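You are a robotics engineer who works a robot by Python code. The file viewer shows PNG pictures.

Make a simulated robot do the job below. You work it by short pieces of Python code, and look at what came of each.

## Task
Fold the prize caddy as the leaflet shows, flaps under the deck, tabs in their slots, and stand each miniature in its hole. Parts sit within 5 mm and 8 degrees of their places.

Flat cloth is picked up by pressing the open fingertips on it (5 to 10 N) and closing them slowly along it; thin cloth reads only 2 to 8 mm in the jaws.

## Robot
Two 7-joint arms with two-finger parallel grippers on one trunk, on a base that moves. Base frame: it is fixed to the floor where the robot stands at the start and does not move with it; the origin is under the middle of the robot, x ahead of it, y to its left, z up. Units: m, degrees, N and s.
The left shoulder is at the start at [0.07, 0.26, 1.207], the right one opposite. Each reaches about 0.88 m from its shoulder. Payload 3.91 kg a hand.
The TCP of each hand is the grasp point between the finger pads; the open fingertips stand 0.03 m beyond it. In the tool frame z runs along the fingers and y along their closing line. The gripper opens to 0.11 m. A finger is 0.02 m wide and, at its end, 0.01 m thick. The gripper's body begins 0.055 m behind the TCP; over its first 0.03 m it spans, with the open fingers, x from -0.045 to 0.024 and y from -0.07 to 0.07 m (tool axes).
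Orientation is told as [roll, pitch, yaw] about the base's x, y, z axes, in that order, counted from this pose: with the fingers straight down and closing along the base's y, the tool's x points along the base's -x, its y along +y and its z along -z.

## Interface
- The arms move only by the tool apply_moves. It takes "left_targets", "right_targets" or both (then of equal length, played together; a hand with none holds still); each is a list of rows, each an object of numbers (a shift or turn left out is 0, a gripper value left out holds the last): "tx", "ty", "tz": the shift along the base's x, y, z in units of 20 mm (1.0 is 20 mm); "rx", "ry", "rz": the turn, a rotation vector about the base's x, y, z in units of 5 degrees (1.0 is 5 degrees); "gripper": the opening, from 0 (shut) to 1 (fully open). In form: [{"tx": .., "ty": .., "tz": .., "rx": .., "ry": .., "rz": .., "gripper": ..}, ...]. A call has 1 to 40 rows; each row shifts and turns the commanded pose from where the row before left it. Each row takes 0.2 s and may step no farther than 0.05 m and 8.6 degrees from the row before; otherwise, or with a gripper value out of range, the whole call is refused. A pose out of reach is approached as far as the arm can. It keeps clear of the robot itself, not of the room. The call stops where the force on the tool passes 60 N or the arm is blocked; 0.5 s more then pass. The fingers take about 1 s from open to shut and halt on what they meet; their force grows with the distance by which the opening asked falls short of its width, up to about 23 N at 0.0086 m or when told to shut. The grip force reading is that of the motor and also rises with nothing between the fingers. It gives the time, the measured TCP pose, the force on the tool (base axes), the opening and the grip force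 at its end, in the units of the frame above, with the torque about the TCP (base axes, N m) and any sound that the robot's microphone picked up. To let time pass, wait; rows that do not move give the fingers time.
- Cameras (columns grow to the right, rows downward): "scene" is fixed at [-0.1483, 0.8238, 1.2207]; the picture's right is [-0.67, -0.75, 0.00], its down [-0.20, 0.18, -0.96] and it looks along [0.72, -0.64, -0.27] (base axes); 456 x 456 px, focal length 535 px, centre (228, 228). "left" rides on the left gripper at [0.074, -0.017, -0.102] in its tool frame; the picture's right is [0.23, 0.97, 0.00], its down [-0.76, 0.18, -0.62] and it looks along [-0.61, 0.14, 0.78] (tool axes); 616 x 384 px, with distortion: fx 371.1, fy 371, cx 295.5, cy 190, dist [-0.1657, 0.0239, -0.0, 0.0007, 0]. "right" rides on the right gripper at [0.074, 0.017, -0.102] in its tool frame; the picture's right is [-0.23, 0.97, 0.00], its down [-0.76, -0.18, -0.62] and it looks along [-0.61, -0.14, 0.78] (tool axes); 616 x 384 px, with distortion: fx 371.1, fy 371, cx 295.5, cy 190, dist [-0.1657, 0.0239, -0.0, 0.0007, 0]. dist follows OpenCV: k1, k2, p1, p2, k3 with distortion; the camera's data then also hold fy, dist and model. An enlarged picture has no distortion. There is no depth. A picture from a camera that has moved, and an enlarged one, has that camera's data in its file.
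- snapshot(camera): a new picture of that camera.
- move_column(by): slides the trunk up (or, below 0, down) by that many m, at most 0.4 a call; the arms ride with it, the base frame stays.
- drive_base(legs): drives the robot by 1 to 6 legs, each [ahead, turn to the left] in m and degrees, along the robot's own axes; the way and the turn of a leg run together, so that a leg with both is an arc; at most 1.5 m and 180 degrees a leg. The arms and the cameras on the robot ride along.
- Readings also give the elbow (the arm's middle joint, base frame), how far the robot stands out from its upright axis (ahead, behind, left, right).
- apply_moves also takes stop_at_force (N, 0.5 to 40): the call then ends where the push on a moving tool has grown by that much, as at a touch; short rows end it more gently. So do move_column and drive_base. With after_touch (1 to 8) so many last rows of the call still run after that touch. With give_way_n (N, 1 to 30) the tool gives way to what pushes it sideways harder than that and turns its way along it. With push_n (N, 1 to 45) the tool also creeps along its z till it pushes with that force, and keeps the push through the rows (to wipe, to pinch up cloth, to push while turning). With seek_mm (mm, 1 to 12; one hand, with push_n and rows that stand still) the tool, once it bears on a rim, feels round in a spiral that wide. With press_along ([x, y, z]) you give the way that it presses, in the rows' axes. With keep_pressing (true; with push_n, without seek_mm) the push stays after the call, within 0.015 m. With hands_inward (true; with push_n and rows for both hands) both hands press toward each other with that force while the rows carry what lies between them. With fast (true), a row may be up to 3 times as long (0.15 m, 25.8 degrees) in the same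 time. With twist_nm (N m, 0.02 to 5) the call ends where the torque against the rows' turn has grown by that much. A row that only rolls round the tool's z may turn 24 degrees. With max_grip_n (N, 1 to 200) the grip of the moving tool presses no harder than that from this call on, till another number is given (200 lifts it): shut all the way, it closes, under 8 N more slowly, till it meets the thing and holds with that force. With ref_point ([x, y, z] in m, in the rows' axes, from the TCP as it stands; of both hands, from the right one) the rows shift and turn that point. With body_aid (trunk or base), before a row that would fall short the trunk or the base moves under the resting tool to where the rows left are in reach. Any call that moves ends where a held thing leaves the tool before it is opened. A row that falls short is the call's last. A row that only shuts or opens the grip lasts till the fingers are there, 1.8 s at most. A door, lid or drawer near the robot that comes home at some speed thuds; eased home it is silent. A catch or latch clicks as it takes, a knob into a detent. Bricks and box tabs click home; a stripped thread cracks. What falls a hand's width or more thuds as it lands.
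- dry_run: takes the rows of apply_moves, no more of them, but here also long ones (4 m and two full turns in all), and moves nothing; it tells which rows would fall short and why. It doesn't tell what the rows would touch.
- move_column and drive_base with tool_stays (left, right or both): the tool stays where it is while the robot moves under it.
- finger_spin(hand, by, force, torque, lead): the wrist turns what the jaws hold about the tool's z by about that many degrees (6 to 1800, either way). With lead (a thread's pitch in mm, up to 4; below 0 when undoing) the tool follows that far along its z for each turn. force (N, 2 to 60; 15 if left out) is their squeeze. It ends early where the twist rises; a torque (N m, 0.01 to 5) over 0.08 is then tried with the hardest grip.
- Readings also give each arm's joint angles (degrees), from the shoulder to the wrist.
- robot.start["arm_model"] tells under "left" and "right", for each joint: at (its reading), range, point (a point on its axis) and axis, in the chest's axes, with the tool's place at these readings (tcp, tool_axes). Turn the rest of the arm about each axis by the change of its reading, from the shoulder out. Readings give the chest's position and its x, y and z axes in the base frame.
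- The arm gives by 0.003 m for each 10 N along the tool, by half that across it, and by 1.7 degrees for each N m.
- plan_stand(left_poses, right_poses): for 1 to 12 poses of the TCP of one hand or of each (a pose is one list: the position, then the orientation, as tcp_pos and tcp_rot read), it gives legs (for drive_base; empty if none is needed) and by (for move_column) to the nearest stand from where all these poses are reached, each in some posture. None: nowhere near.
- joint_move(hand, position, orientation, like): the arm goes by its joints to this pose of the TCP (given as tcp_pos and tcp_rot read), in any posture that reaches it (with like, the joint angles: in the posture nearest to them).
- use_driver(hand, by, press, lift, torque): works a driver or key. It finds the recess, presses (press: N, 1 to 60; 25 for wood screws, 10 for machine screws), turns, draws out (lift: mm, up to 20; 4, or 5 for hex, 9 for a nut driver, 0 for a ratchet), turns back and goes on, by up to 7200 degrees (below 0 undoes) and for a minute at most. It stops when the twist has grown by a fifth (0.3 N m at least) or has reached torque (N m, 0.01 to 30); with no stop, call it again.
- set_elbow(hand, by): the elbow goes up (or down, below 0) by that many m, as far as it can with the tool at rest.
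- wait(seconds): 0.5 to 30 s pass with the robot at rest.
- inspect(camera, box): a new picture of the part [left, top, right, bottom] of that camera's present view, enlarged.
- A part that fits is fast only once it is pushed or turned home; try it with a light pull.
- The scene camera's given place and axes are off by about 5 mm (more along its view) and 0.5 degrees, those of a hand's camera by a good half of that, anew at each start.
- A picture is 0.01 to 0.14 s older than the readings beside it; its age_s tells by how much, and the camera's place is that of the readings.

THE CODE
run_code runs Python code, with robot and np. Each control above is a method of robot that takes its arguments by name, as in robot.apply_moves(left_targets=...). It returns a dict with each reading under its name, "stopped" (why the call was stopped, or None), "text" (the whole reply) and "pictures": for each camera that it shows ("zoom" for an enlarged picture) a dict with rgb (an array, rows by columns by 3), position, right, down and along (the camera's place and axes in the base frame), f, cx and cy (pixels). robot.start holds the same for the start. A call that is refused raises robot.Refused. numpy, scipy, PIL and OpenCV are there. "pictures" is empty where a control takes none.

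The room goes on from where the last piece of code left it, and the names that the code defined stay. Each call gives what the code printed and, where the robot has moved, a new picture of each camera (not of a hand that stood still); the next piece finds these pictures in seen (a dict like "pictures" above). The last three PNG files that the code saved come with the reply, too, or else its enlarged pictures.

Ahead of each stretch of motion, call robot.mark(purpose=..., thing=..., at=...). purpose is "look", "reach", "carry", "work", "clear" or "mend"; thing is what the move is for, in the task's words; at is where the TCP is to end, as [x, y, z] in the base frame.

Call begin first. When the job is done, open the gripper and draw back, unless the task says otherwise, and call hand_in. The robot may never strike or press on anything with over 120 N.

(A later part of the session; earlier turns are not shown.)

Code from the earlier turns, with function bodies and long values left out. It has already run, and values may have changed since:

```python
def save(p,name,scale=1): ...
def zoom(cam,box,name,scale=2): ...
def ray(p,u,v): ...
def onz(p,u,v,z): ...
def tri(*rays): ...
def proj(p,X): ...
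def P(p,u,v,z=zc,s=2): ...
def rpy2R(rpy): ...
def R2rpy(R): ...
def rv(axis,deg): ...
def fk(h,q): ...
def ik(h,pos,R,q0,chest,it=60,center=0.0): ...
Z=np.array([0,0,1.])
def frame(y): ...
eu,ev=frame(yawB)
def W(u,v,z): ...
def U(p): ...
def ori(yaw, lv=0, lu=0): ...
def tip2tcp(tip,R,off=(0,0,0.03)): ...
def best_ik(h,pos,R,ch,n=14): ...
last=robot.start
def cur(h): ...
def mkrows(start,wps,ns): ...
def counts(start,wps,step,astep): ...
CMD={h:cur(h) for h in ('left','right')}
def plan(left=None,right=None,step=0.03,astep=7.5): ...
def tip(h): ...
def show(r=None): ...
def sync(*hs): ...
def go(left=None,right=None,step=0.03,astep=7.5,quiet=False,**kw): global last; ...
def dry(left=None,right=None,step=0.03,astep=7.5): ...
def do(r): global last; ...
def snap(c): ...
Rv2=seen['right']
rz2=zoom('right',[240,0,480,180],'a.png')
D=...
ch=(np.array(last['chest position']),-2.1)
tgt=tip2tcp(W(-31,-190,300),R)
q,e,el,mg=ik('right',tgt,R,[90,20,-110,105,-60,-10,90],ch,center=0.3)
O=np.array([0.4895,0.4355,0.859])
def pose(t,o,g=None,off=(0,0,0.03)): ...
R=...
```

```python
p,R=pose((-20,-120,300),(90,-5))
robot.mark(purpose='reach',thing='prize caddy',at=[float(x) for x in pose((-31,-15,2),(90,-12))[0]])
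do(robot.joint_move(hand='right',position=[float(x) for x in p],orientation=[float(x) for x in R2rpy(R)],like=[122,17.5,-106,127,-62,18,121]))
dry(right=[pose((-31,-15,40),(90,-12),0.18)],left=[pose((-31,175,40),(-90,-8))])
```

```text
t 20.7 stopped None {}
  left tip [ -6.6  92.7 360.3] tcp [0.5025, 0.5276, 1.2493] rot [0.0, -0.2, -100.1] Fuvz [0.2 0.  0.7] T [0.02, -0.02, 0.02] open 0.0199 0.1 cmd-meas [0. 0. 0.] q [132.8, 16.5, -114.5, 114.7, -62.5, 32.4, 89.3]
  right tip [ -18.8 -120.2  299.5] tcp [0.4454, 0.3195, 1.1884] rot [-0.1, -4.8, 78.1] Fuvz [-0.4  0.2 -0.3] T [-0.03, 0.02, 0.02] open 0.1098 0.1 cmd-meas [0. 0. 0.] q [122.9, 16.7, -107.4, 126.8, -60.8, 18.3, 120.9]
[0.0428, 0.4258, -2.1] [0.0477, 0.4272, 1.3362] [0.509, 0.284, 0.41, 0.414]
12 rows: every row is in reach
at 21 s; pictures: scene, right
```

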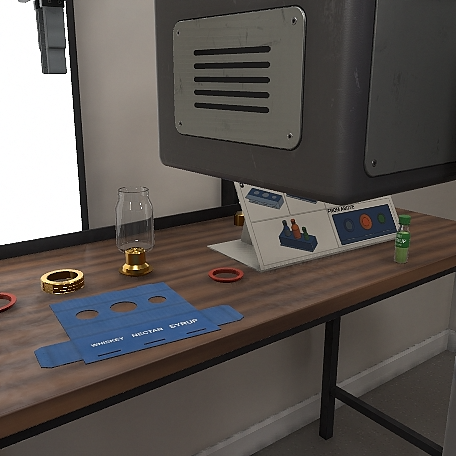

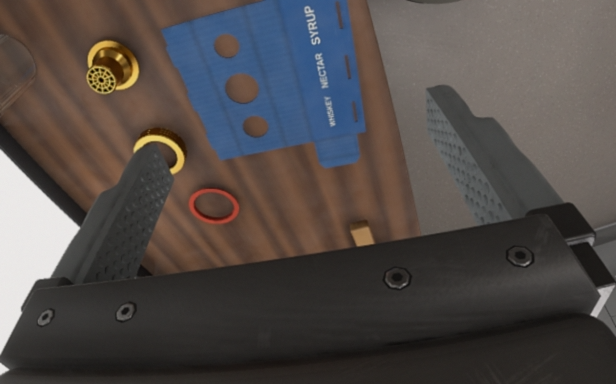

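```python
Rv4=seen['right']
go(right=[pose((-31,-15,18),(90,-12),0.18)],left=[pose((-31,170,18),(-90,-8))])
lz=zoom('left',[150,0,450,260],'a.png')
rz=zoom('right',[150,0,450,260],'b.png')
sz=zoom('scene',[0,230,180,410],'c.png')
```

```text
t 23.7 stopped None {"left joints allow a turn about the tool's z of": [250.0, -90.0], "right joints allow a turn about the tool's z of": [70.0, -290.0]}
  left tip [-31.2 169.8  16.9] tcp [0.4936, 0.604, 0.9056] rot [0.1, 8.0, -102.3] Fuvz [-0.3 -0.2  0.1] T [0.0, 0.03, 0.01] open 0.0199 0.0 cmd-meas [0.3 0.1 1.1] q [87.9, 17.6, -125.8, 107.5, -63.4, -14.0, 78.5]
  right tip [-32.4 -15.6  19.7] tcp [0.4533, 0.4209, 0.908] rot [0.1, -12.0, 77.8] Fuvz [ 0.5 -0.4 -0.4] T [-0.03, 0.04, 0.01] open 0.0194 0.0 cmd-meas [ 1.4  0.3 -1.7] q [86.0, 0.2, -123.0, 102.9, -46.8, -14.9, 108.2]
at 24 s; pictures: scene, right, left, a.png, b.png, c.png
```

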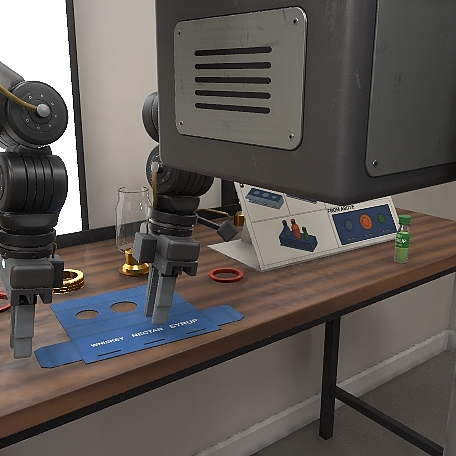

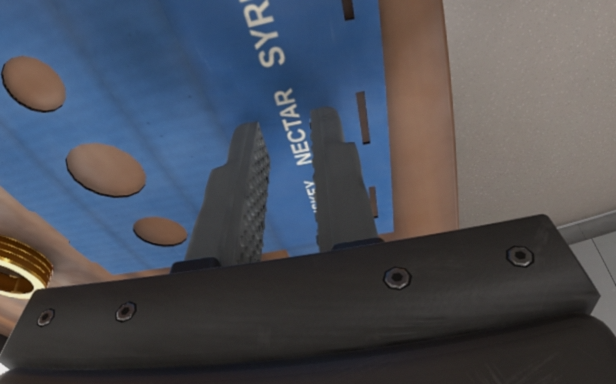

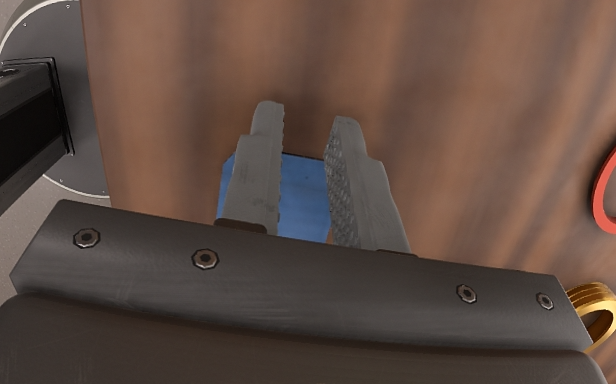

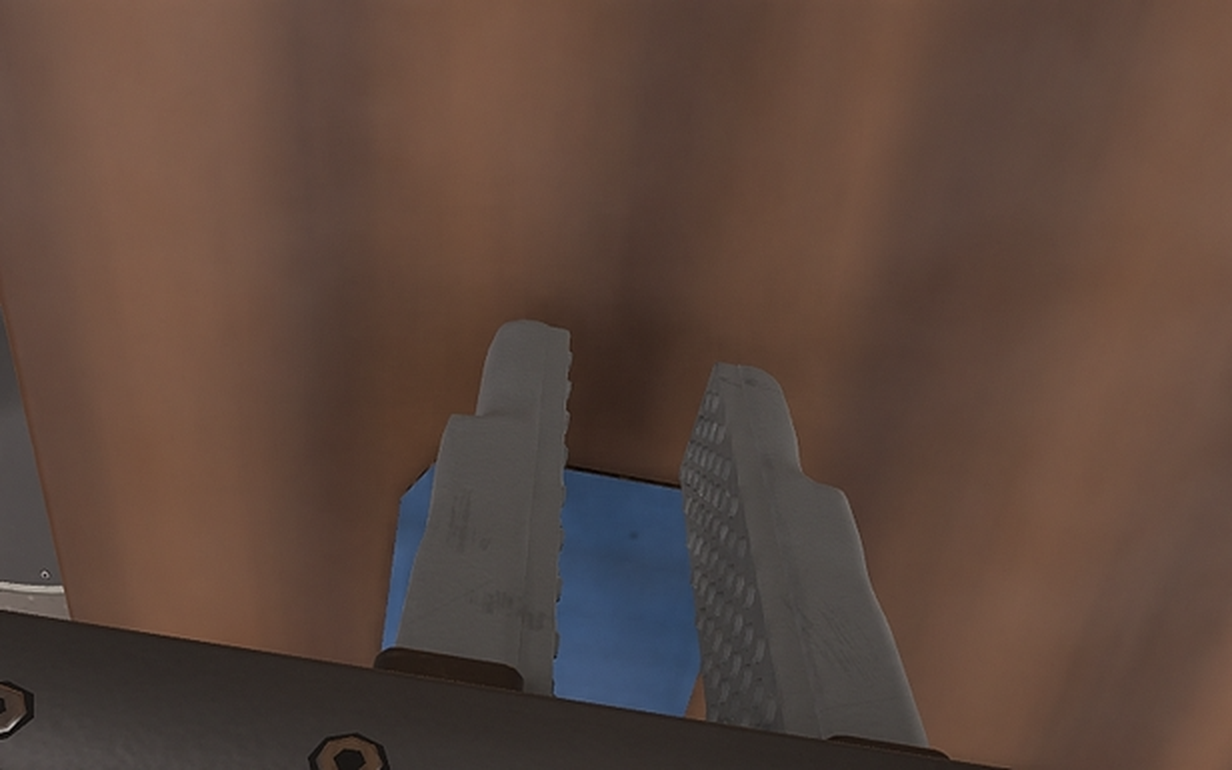

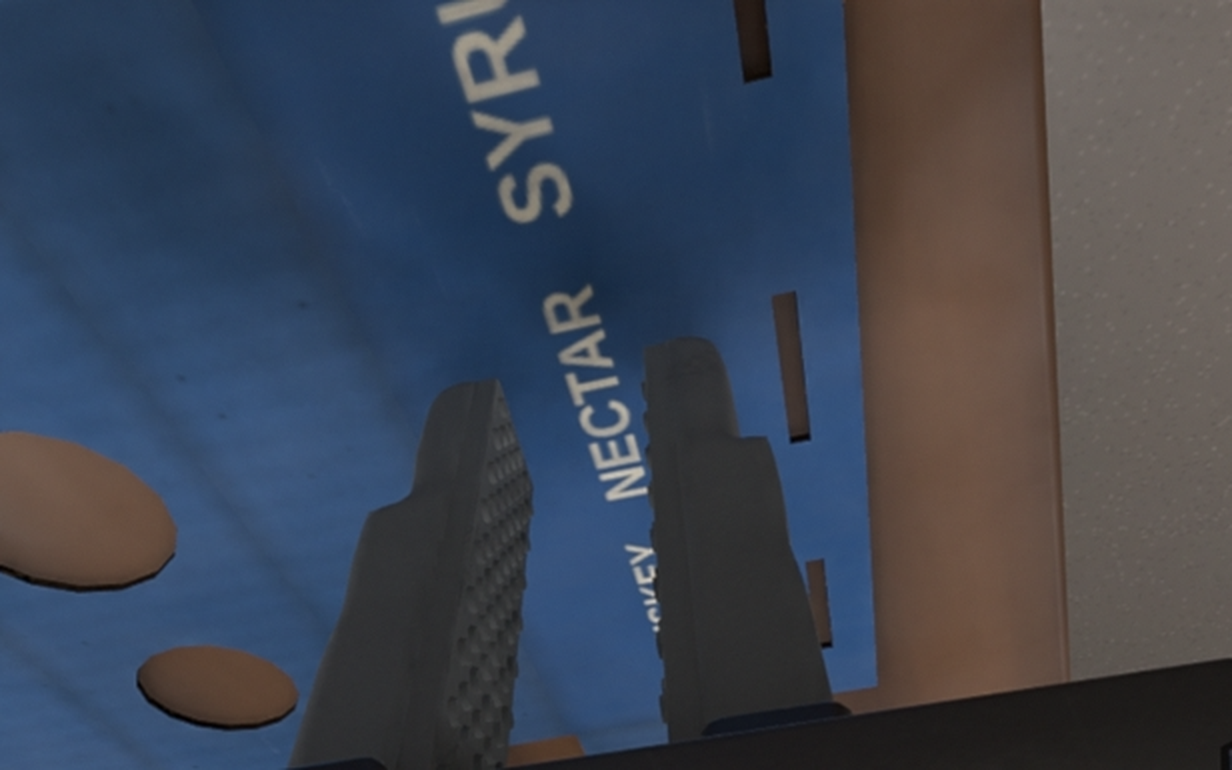

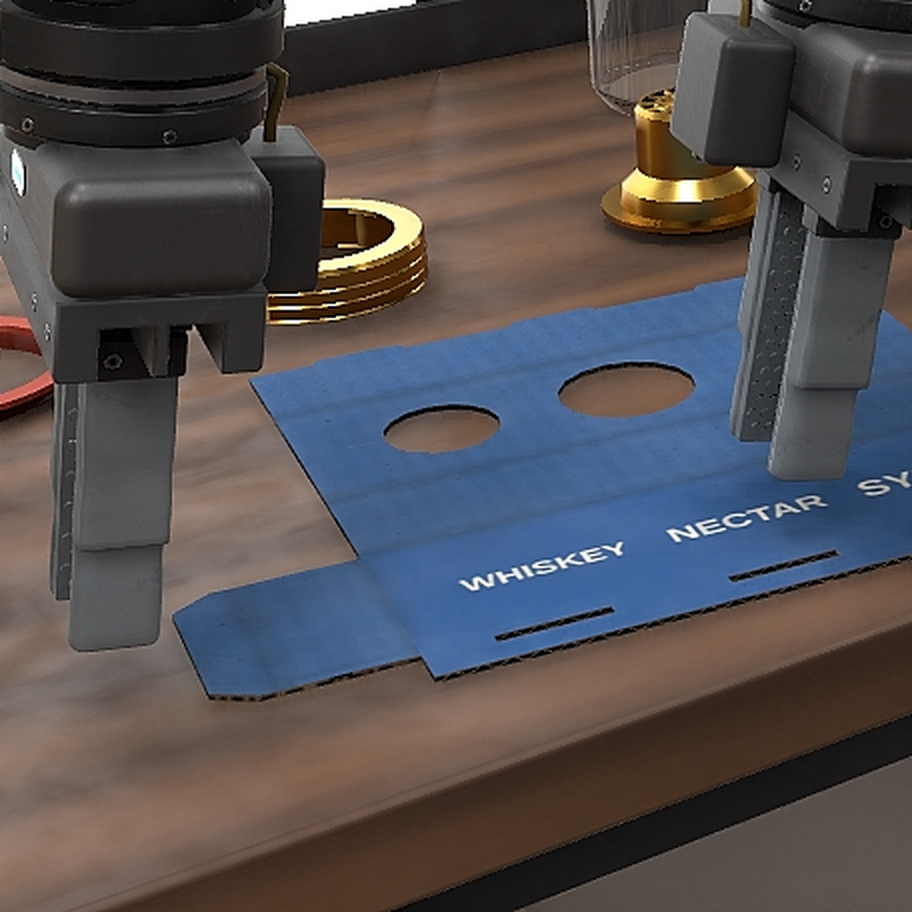

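```python
for k,v in {'tipedge':(620,477),'corner':(431,468),'wallfront':(401,498)}.items(): print(k,U(P(lz,*v)))
for k,v in {'s1':(772,296),'s2':(795,291),'s3':(790,443),'s4':(811,441),'frontL':(877,688),'front':(845,5)}.items(): print(k,U(P(rz,*v)))
L=lambda a:[float(x) for x in a]
robot.mark(purpose='work',thing='prize caddy floor (hold it down)',at=L(pose((-31,-15,4),(90,-12))[0]))
go(right=[pose((-31,-15,-6),(90,-12))],step=0.003,stop_at_force=3)
print(last['text'])
```

```text
tipedge [-23.6 152.8   2. ]
corner [-54.7 147.9   2. ]
wallfront [-58.9 141.3   2. ]
s1 [-59.6 -15.1   2. ]
s2 [-63.1 -15.1   2. ]
s3 [-59.6  16.8   2. ]
s4 [-63.3  17.3   2. ]
frontL [-73.1 103.2   2. ]
front [-72.5 -55.2   2. ]
t 25.5 stopped stopped in row 6 (right hand): the force on the tool changed by as much as was asked; the commanded pose now lies on the row's line, as far along as the tool got {"right joints allow a turn about the tool's z of": [70.0, -290.0], 'stopped in row 6 (right hand)': "the force on the tool changed by as much as was asked; the commanded pose now lies on the row's line, as far along as the tool got"}
  left tip [-31.  170.   16.9] tcp [0.4939, 0.6042, 0.9056] rot [0.1, 8.0, -102.3] Fuvz [ 1.2  0.6 -0.5] T [0.0, 0.02, -0.03] open 0.0199 0.0 cmd-meas [ 0.  -0.1  1.1] q [88.0, 17.6, -125.8, 107.5, -63.4, -14.0, 78.6]
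  right tip [-32.4 -13.4   4.5] tcp [0.4537, 0.4231, 0.8928] rot [0.1, -12.0, 77.8] Fuvz [0.5 0.  0.7] T [-0.01, 0.0, -0.02] open 0.0194 0.1 cmd-meas [0. 0. 0.] q [84.1, 0.0, -123.5, 100.8, -46.1, -15.4, 106.4]
time: 25.5
left_tcp_pos: [0.4939, 0.6042, 0.9056]
left_tcp_rot: [0.1, 8.0, -102.3]
left_contact_force: [1.3, 0.3, -0.5]
left_torque: [0.0, 0.02, -0.03]
left_opening: 0.0199
left_grip_force: 0.0
left_joint angles: [88.0, 17.6, -125.8, 107.5, -63.4, -14.0, 78.6]
left_elbow: [0.4978, 0.7565, 1.304]
right_tcp_pos: [0.4537, 0.4231, 0.8928]
right_tcp_rot: [0.1, -12.0, 77.8]
right_contact_force: [0.5, -0.1, 0.7]
right_torque: [-0.01, 0.0, -0.02]
right_opening: 0.0194
right_grip_force: 0.1
right_joint angles: [84.1, 0.0, -123.5, 100.8, -46.1, -15.4, 106.4]
right_elbow: [0.4822, 0.1741, 1.2788]
right joints allow a turn about the tool's z of: [70.0, -290.0]
trunk travel left (down, up): [-0.847, 0.093]
robot x, y, heading: [0.0428, 0.4258, -2.1]
stands out: [0.509, 0.284, 0.424, 0.329]
chest position: [0.0464, 0.4263, 1.3366]
chest axes: [[0.9992, -0.0394, -0.0001], [0.0394, 0.9992, 0.0], [0.0001, 0.0, 1.0]]
stopped in row 6 (right hand): the force on the tool changed by as much as was asked; the commanded pose now lies on the row's line, as far along as the tool got
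at 25 s; pictures: scene, right
```

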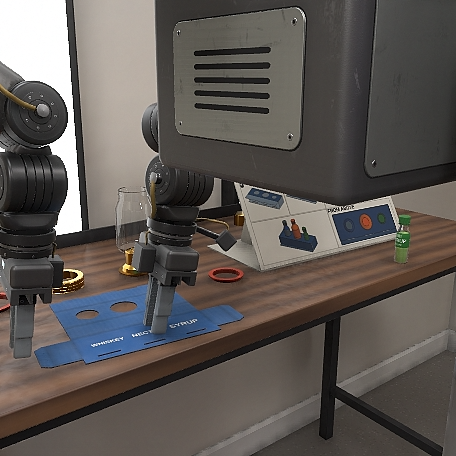

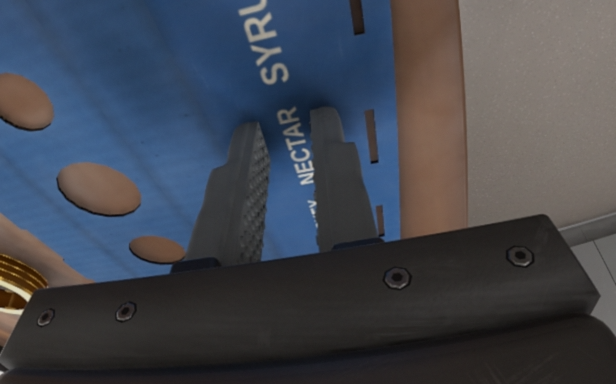

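```python
def show(r=None):
    r=r or last
    ex=[l for l in r['text'].split('\n') if l.split(':')[0] not in robot.start and 'joints allow' not in l]
    print('t',r['time'],ex)
    for h in ('left','right'):
        F=np.array(r[h+'_contact_force'])
        print(' ',h,'tip',U(tip(h)),'rot',r[h+'_tcp_rot'],'Fuvz',np.round([F@eu,F@ev,F[2]],1),'T',r[h+'_torque'],'open',r[h+'_opening'],r[h+'_grip_force'],'cmd-meas',U(O+CMD[h][0]-cur(h)[0]),'q',np.round(r[h+'_joint angles']).astype(int))
def press(h,n,rows=5,along=(0,0,-1),keep=True):
    global last
    kw={'keep_pressing':True} if keep else {}
    last=robot.apply_moves(**{h+'_targets':[{'tx':0.0}]*rows},push_n=n,press_along=L(along),**kw); sync(h); show()
press('right',14)
robot.mark(purpose='reach',thing='left end wall of the caddy',at=L(pose((-30,166,1.5),(-90,-8))[0]))
go(left=[pose((-30,166,-6),(-90,-8))],step=0.003,stop_at_force=3)
```

```text
t 26.6 ['left_mean force: [0.26, 0.0, -0.14]', 'right_mean force: [-0.12, -1.13, 12.24]', 'right_still pressing with: 14']
  left tip [-31.7 169.7  17.3] rot [0.1, 8.0, -102.3] Fuvz [-1.   0.4 -0.4] T [-0.03, 0.01, -0.01] open 0.0199 0.1 cmd-meas [0.8 0.3 0.7] q [  88   18 -126  108  -63  -14   78]
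  right tip [-32.5 -13.4   4.2] rot [0.0, -12.0, 77.8] Fuvz [ 0.3 -1.  13.9] T [-0.08, 0.05, 0.02] open 0.0194 0.0 cmd-meas [0. 0. 0.] q [  84    0 -124  101  -46  -15  106]
t 28.7 ['right_still pressing with: 14', "stopped in row 8 (left hand): the force on the tool changed by as much as was asked; the commanded pose now lies on the row's line, as far along as the tool got"]
  left tip [-32.3 167.1   2.9] rot [0.1, 8.0, -102.3] Fuvz [-0.3  0.   2.6] T [0.0, 0.07, -0.02] open 0.02 0.5 cmd-meas [0. 0. 0.] q [  86   17 -126  105  -63  -15   77]
  right tip [-32.4 -13.4   4.2] rot [-0.1, -12.1, 77.7] Fuvz [ 0.7 -1.3 13.2] T [-0.08, 0.0, -0.02] open 0.0194 0.1 cmd-meas [0. 0. 0.] q [  84    0 -124  101  -46  -15  106]
at 29 s; pictures: scene, left
```

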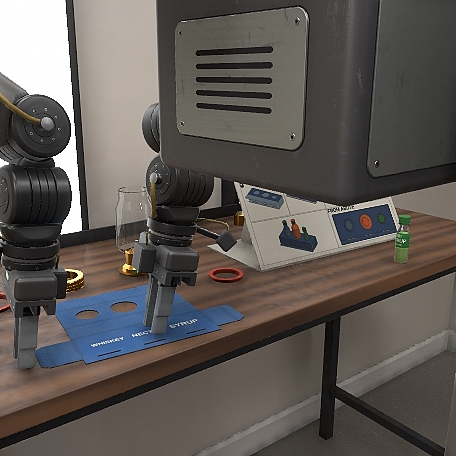

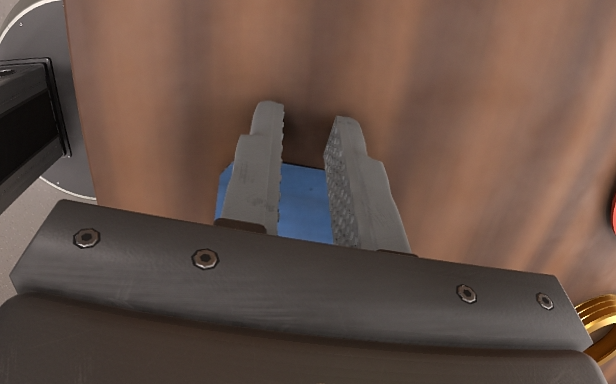

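```python
lz=zoom('left',[230,90,390,210],'a.png')
sz=zoom('scene',[10,310,86,386],'b.png')
```

```text
at 29 s; pictures: a.png, b.png
```

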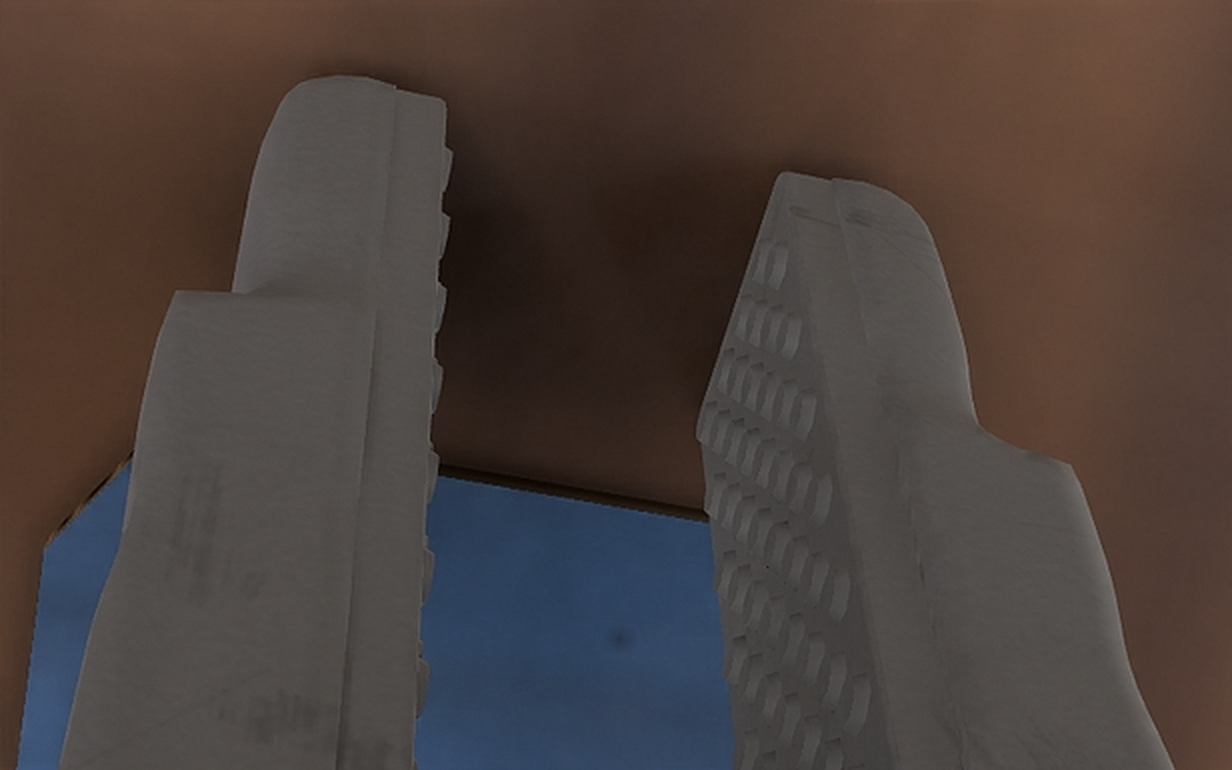

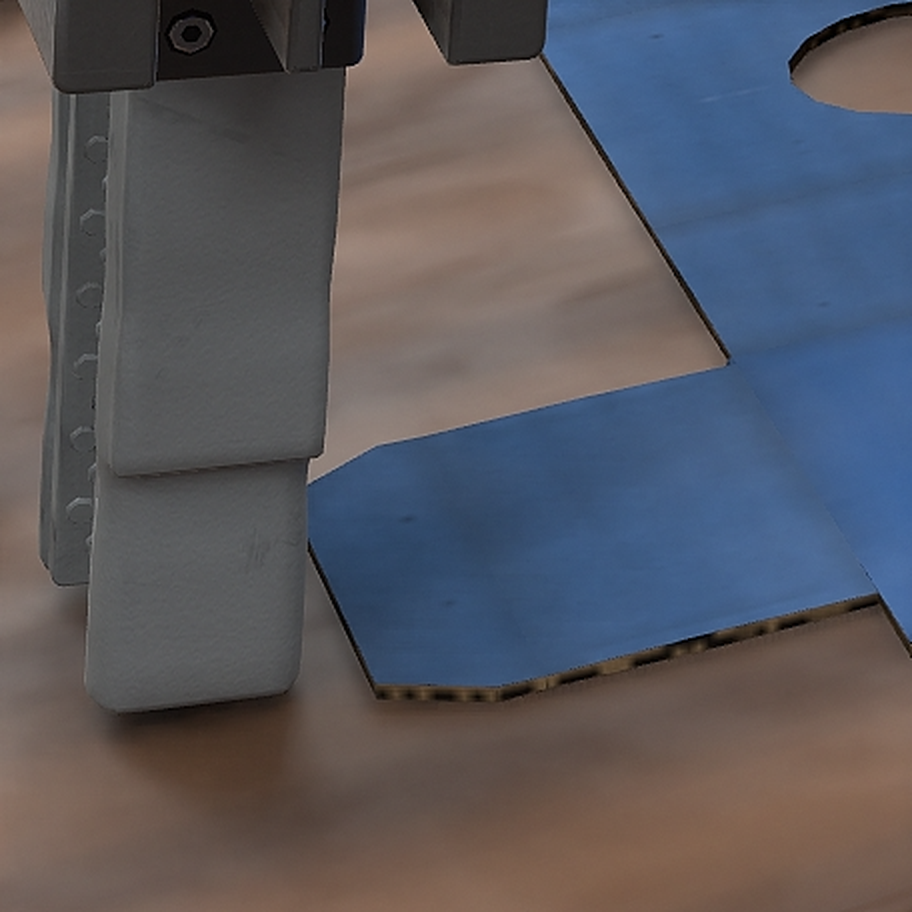

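```python
print(U(P(lz,580,499)),U(P(lz,697,436,z=0.8605)))
def rel(h,du=0,dv=0,dz=0,R=None,g=None):
    p=CMD[h][0]+(eu*du+ev*dv+Z*dz)/1000
    return (p,CMD[h][1] if R is None else R) if g is None else (p,CMD[h][1] if R is None else R,g)
robot.mark(purpose='work',thing='left end wall of the caddy (fold it up)',at=L(pose((-31,100,22),(-90,0))[0]))
w=rel('left',dv=-6)
go(left=[w,w,w,w],step=0.0015,stop_at_force=7)
lz=zoom('left',[230,90,390,210],'a.png',1)
sz=zoom('scene',[10,310,86,386],'b.png')
```

```text
[-25.5 152.1   2. ] [-18.8 158.1   1.5]
t 30.2 ['left_mean force: [-0.22, 0.07, 0.08]', 'right_mean force: [-0.22, -1.79, 12.85]', 'right_still pressing with: 14']
  left tip [-31.9 162.3   3. ] rot [0.1, 8.0, -102.3] Fuvz [-0.2 -0.  -0.3] T [0.03, 0.02, -0.02] open 0.0199 0.0 cmd-meas [-0.4 -1.2 -0.1] q [  86   16 -126  105  -63  -15   78]
  right tip [-32.5 -13.4   4.2] rot [0.0, -12.0, 77.7] Fuvz [ 0.9 -1.5 12.5] T [-0.09, 0.02, -0.01] open 0.0194 0.1 cmd-meas [0. 0. 0.] q [  84    0 -124  101  -46  -15  106]
at 30 s; pictures: scene, left, a.png, b.png
```

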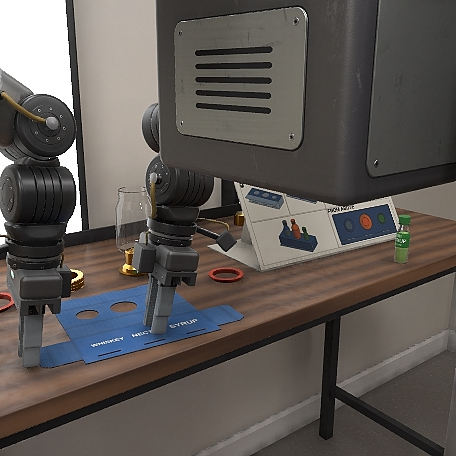

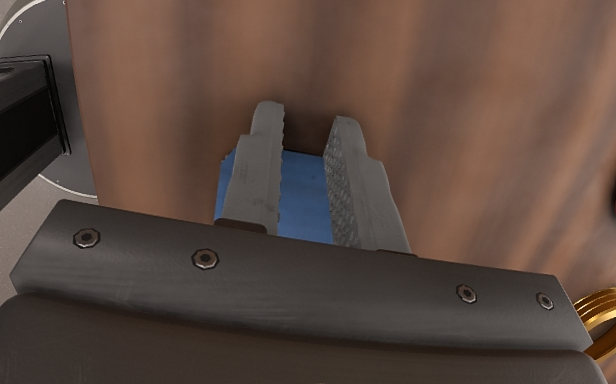

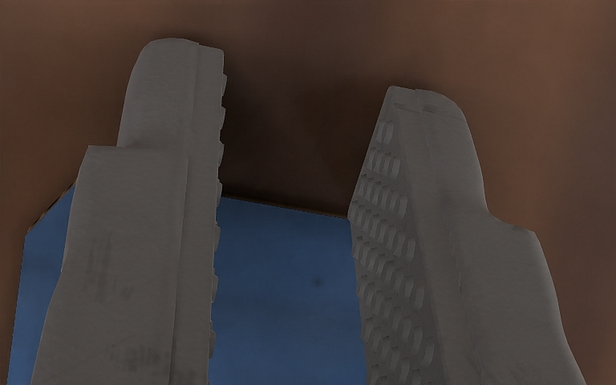

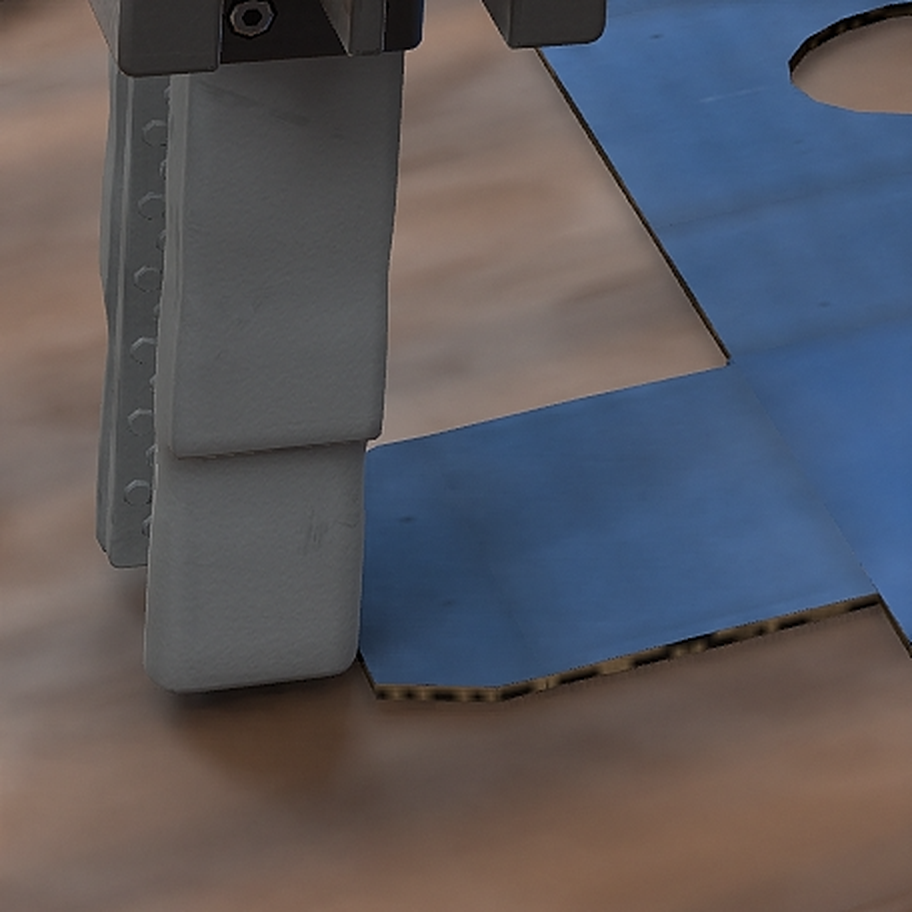

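```python
go(left=[pose((-31,164.5,3.5),(-90,0.5))],astep=4.5,quiet=True)
go(left=[rel('left',dz=-7)],step=0.0015,stop_at_force=3)
sz=zoom('scene',[10,310,86,386],'b.png')
lz=zoom('left',[230,90,390,210],'a.png',1)
```

```text
t 32.3 ['right_still pressing with: 14', "stopped in row 4 (left hand): the force on the tool changed by as much as was asked; the commanded pose now lies on the row's line, as far along as the tool got"]
  left tip [-30.3 166.5   0. ] rot [0.2, -0.5, -102.3] Fuvz [-0.6 -0.1  1.3] T [0.03, 0.01, -0.02] open 0.0199 0.1 cmd-meas [0. 0. 0.] q [  85   24 -124  106  -56  -14   69]
  right tip [-32.5 -13.3   4.2] rot [0.0, -12.0, 77.7] Fuvz [ 0.3 -1.9 12.8] T [-0.1, 0.0, 0.0] open 0.0194 0.0 cmd-meas [ 0.  -0.1  0. ] q [  84    0 -123  101  -46  -15  106]
at 32 s; pictures: scene, left, b.png, a.png
```

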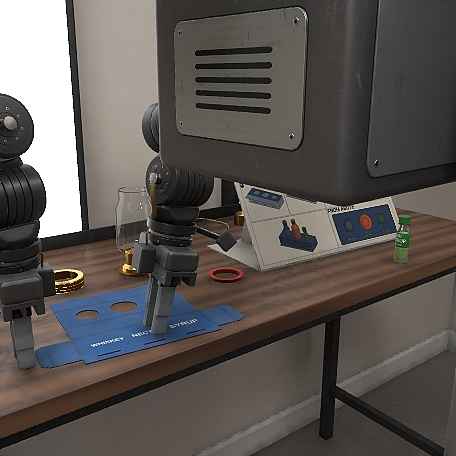

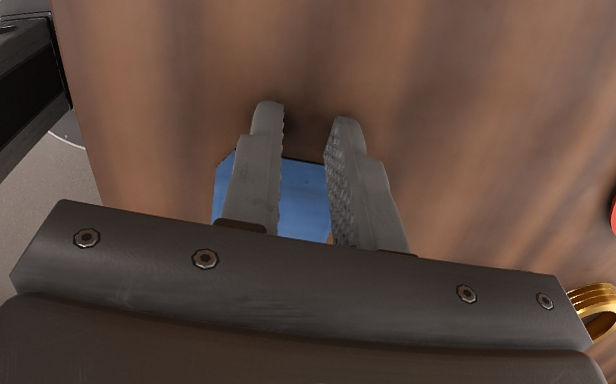

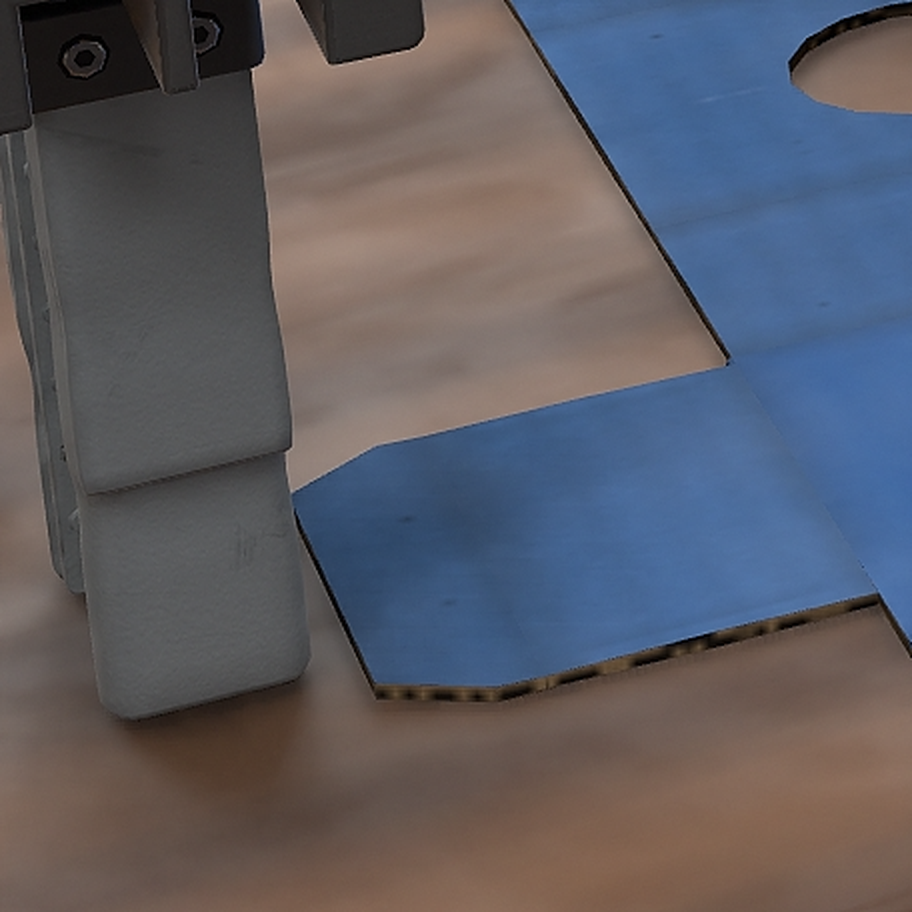

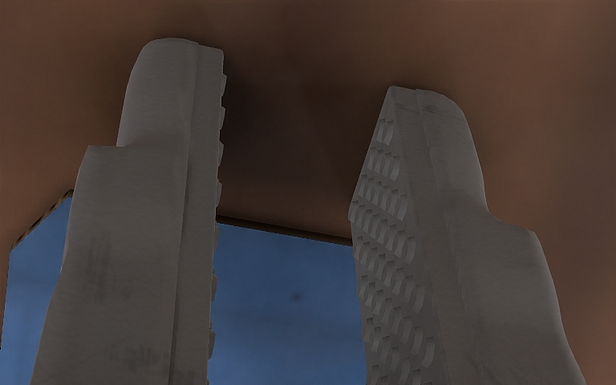

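```python
w=rel('left',dv=-6,dz=-0.5)
go(left=[w,w,w,w],step=0.0015,stop_at_force=6)
lz=zoom('left',[230,90,390,210],'a.png',1)
sz=zoom('scene',[10,310,86,386],'b.png')
```

```text
t 33.9 ['right_still pressing with: 14', "stopped in row 5 (left hand): the force on the tool changed by as much as was asked; the commanded pose now lies on the row's line, as far along as the tool got"]
  left tip [-30.9 160.8   1.1] rot [0.2, -0.5, -102.3] Fuvz [-0.1 -0.1  0.3] T [0.01, 0.0, -0.02] open 0.0199 0.1 cmd-meas [-0.  0. -0.] q [  85   24 -124  106  -56  -14   69]
  right tip [-32.5 -13.3   4.2] rot [0.0, -12.0, 77.7] Fuvz [-0.8 -0.3 12.7] T [-0.09, 0.06, 0.0] open 0.0194 0.0 cmd-meas [ 0.  -0.1  0. ] q [  84    0 -123  101  -46  -15  106]
at 34 s; pictures: scene, left, a.png, b.png
```

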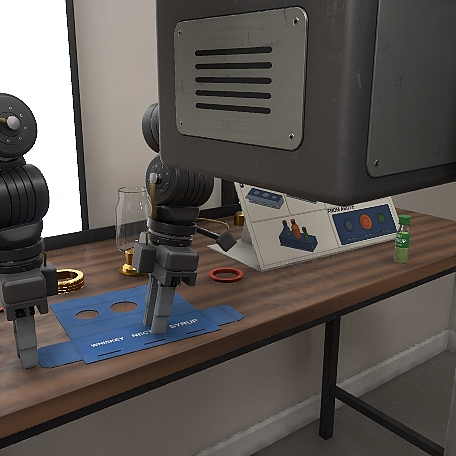

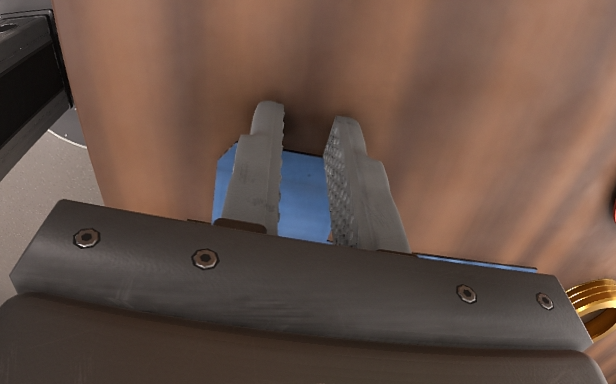

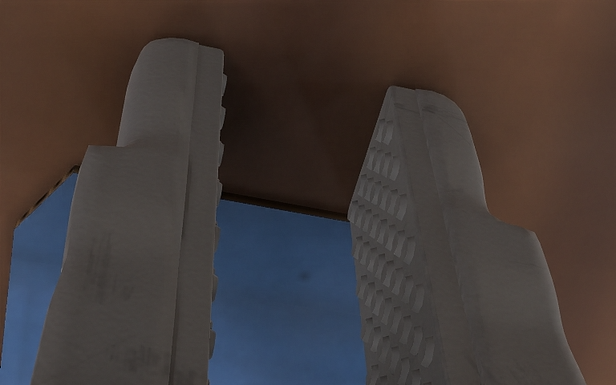

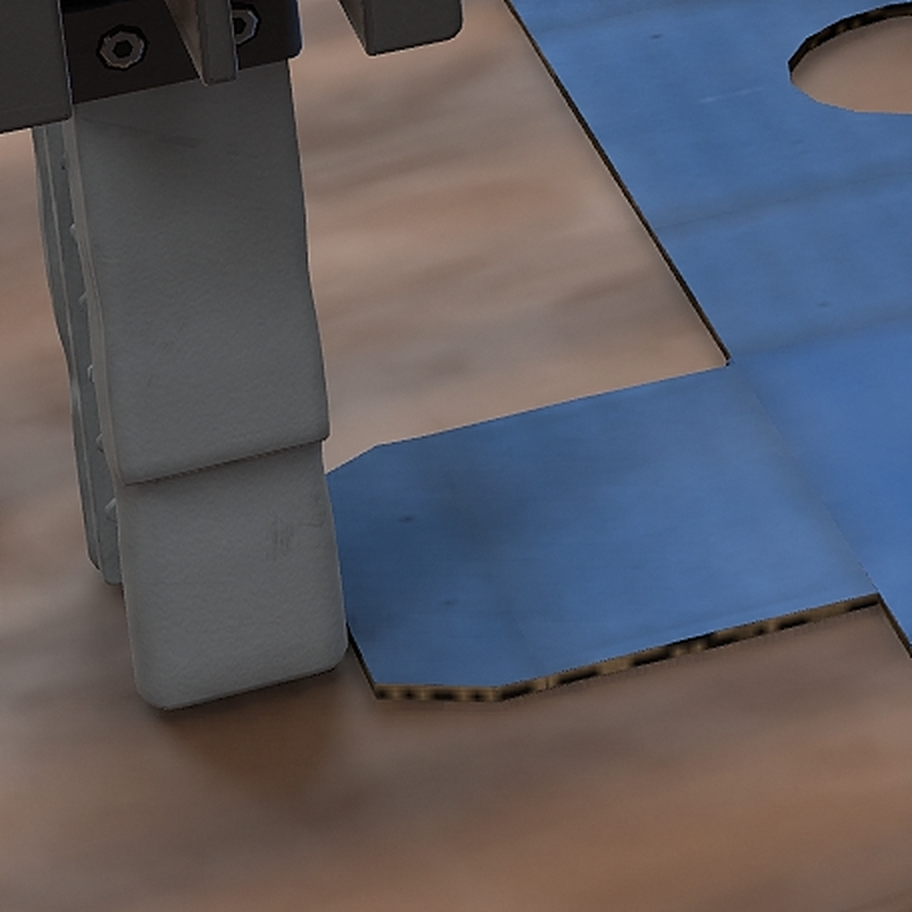

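```python
w=rel('left',dv=-0.8)
go(left=[w,w,w,w],step=0.0015)
sz=zoom('scene',[10,310,86,386],'b.png',1.5)
```

```text
t 35.2 ['left_mean force: [0.06, 0.51, 1.01]', 'right_mean force: [-0.06, -1.6, 12.95]', 'right_still pressing with: 14']
  left tip [-30.8 160.3   0.8] rot [0.1, -0.5, -102.3] Fuvz [-0.4 -0.6  0.6] T [0.06, 0.01, -0.02] open 0.0199 0.6 cmd-meas [-0.2 -0.3  0.3] q [  85   24 -124  106  -56  -14   69]
  right tip [-32.5 -13.3   4.2] rot [0.0, -12.0, 77.7] Fuvz [-0.1 -1.5 12.3] T [-0.08, -0.02, 0.01] open 0.0194 0.1 cmd-meas [ 0.  -0.1  0. ] q [  84    0 -123  101  -46  -15  106]
at 35 s; pictures: scene, b.png
```

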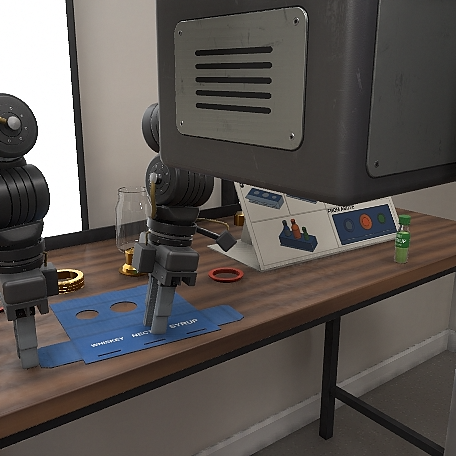

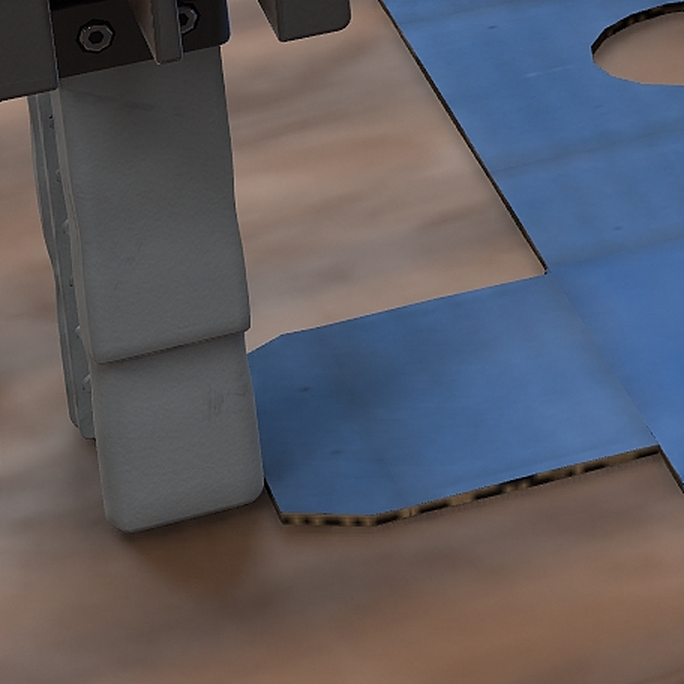

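```python
w=rel('left',dv=-1.0)
go(left=[w,w,w,w],step=0.0015)
sz=zoom('scene',[10,310,86,386],'b.png',1.5)
```

```text
t 36.1 ['left_mean force: [0.14, 2.08, 1.87]', 'right_mean force: [0.38, -1.5, 12.95]', 'right_still pressing with: 14']
  left tip [-30.4 160.6   2.2] rot [0.1, -0.5, -102.4] Fuvz [-0.6  1.5  1.2] T [0.08, 0.01, -0.03] open 0.0199 0.6 cmd-meas [-0.6 -1.6 -1.1] q [  85   23 -124  106  -56  -14   70]
  right tip [-32.5 -13.3   4.2] rot [0.0, -12.0, 77.7] Fuvz [ 0.5 -1.8 13.9] T [-0.08, 0.01, -0.01] open 0.0194 0.1 cmd-meas [ 0.  -0.1  0. ] q [  84    0 -124  101  -46  -15  106]
at 36 s; pictures: scene, b.png
```

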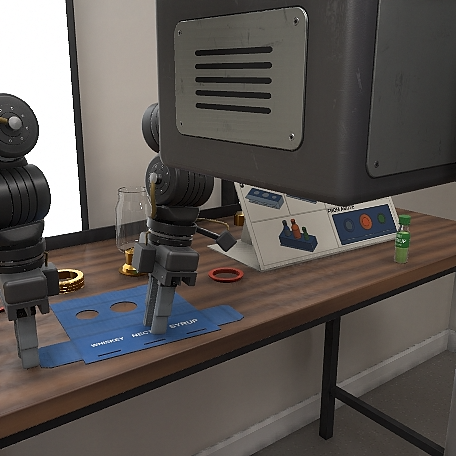

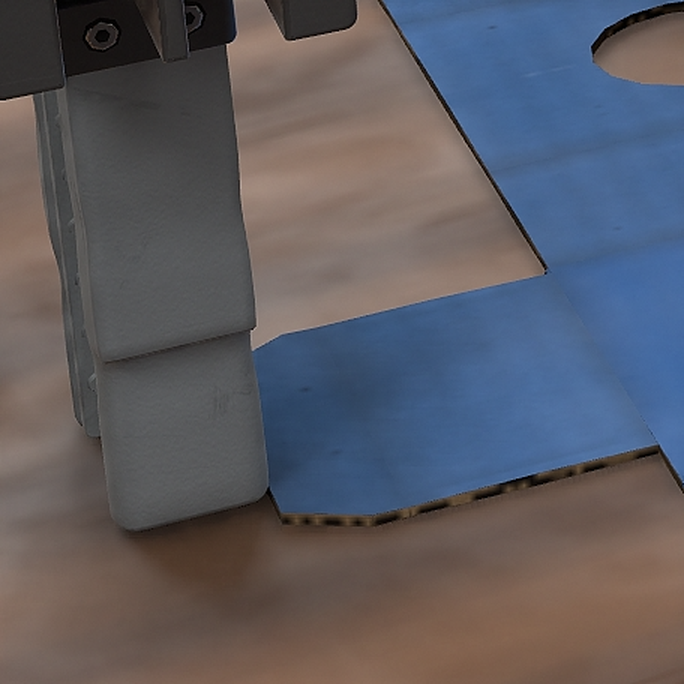

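```python
lz=zoom('left',[270,120,373,184],'a.png')
p,R=cur('left')
for x in (-0.01,0.01):
    for y in (0.01,): print(x,y,proj(lz,p+R@np.array([x,y,0.03]))*2,proj(lz,p+R@np.array([x,y,0.028]))*2)
print(proj(lz,p+R@np.array([-0.011,0.01,0.03]))*2)
```

```text
-0.01 0.01 [[509.9764 464.8532]] [[512.0495 496.1638]]
0.01 0.01 [[664.8492 -27.5964]] [[668.7862   0.9866]]
[[502.8569 487.491 ]]
at 36 s; pictures: a.png
```

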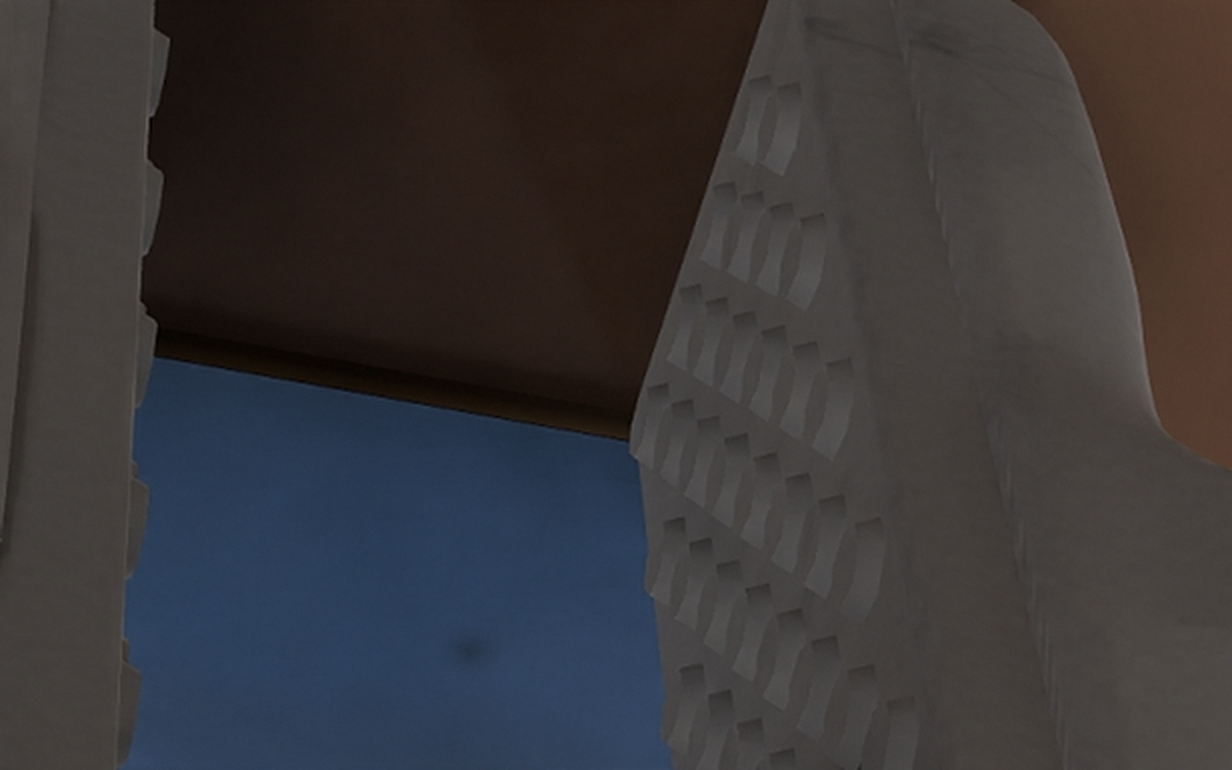

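```python
w=rel('left',dv=-1.0)
go(left=[w,w,w,w],step=0.0015)
sz=zoom('scene',[10,310,86,386],'b.png',1.5)
lz=zoom('left',[270,120,373,184],'a.png',1)
```

```text
t 37.0 ['left_mean force: [-0.23, 5.53, 5.78]', 'right_mean force: [0.69, -2.14, 13.03]', 'right_still pressing with: 14']
  left tip [-30.3 160.6   2.1] rot [0.0, -0.2, -102.4] Fuvz [-0.9  5.6  5.3] T [0.21, 0.09, -0.02] open 0.0205 0.5 cmd-meas [-0.8 -2.5 -1. ] q [  85   23 -124  106  -56  -14   70]
  right tip [-32.4 -13.3   4.2] rot [-0.1, -12.0, 77.7] Fuvz [ 0.7 -1.3 13.2] T [-0.1, -0.01, -0.01] open 0.0194 0.0 cmd-meas [ 0.  -0.1  0. ] q [  84    0 -124  101  -46  -15  106]
at 37 s; pictures: scene, b.png, a.png
```

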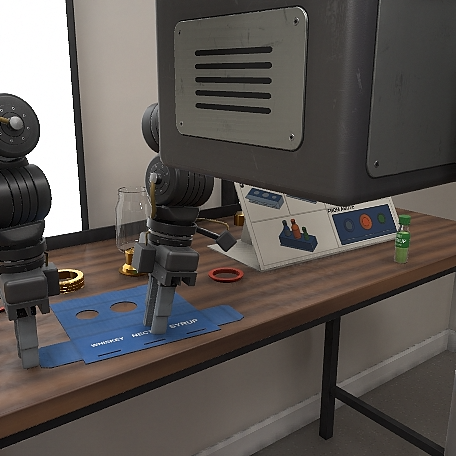

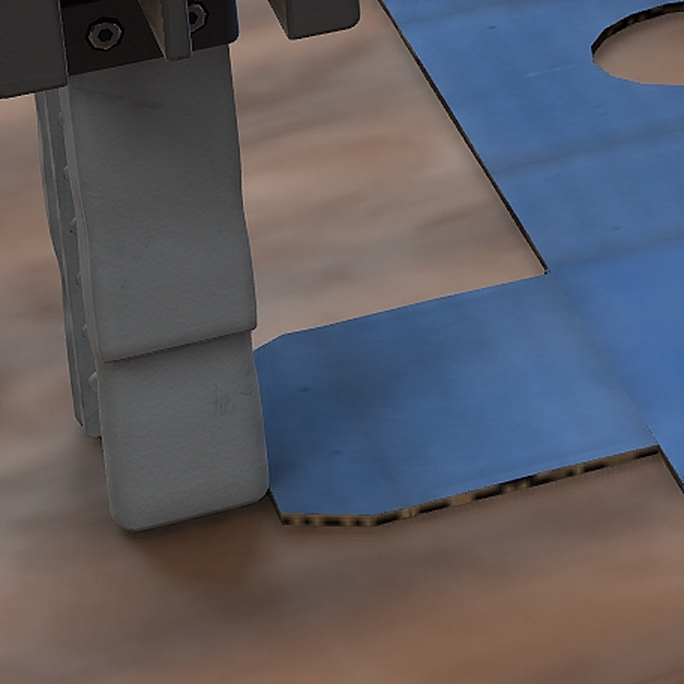

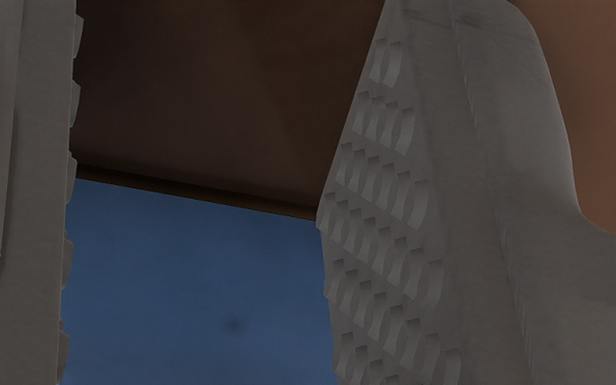

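```python
w=rel('left',dv=-0.3,dz=1.6)
go(left=[w,w,w,w],step=0.001)
sz=zoom('scene',[10,310,86,386],'b.png',1.5)
lz=zoom('left',[270,120,373,184],'a.png',1)
```

```text
t 38.1 ['left_mean force: [0.45, 4.8, 0.1]', 'right_mean force: [-0.03, -2.14, 13.14]', 'right_still pressing with: 14']
  left tip [-29.9 160.5   2.2] rot [0.2, -0.2, -102.1] Fuvz [-1.2  4.1  0.8] T [0.12, 0.0, -0.01] open 0.02 0.0 cmd-meas [-1.  -2.6  0.5] q [  85   23 -124  106  -56  -14   70]
  right tip [-32.5 -13.3   4.1] rot [0.1, -11.9, 77.8] Fuvz [ 0.1 -2.4 12.5] T [-0.09, 0.02, 0.0] open 0.0194 0.0 cmd-meas [-0.1 -0.1  0. ] q [  84    0 -124  101  -46  -15  106]
at 38 s; pictures: scene, b.png, a.png
```

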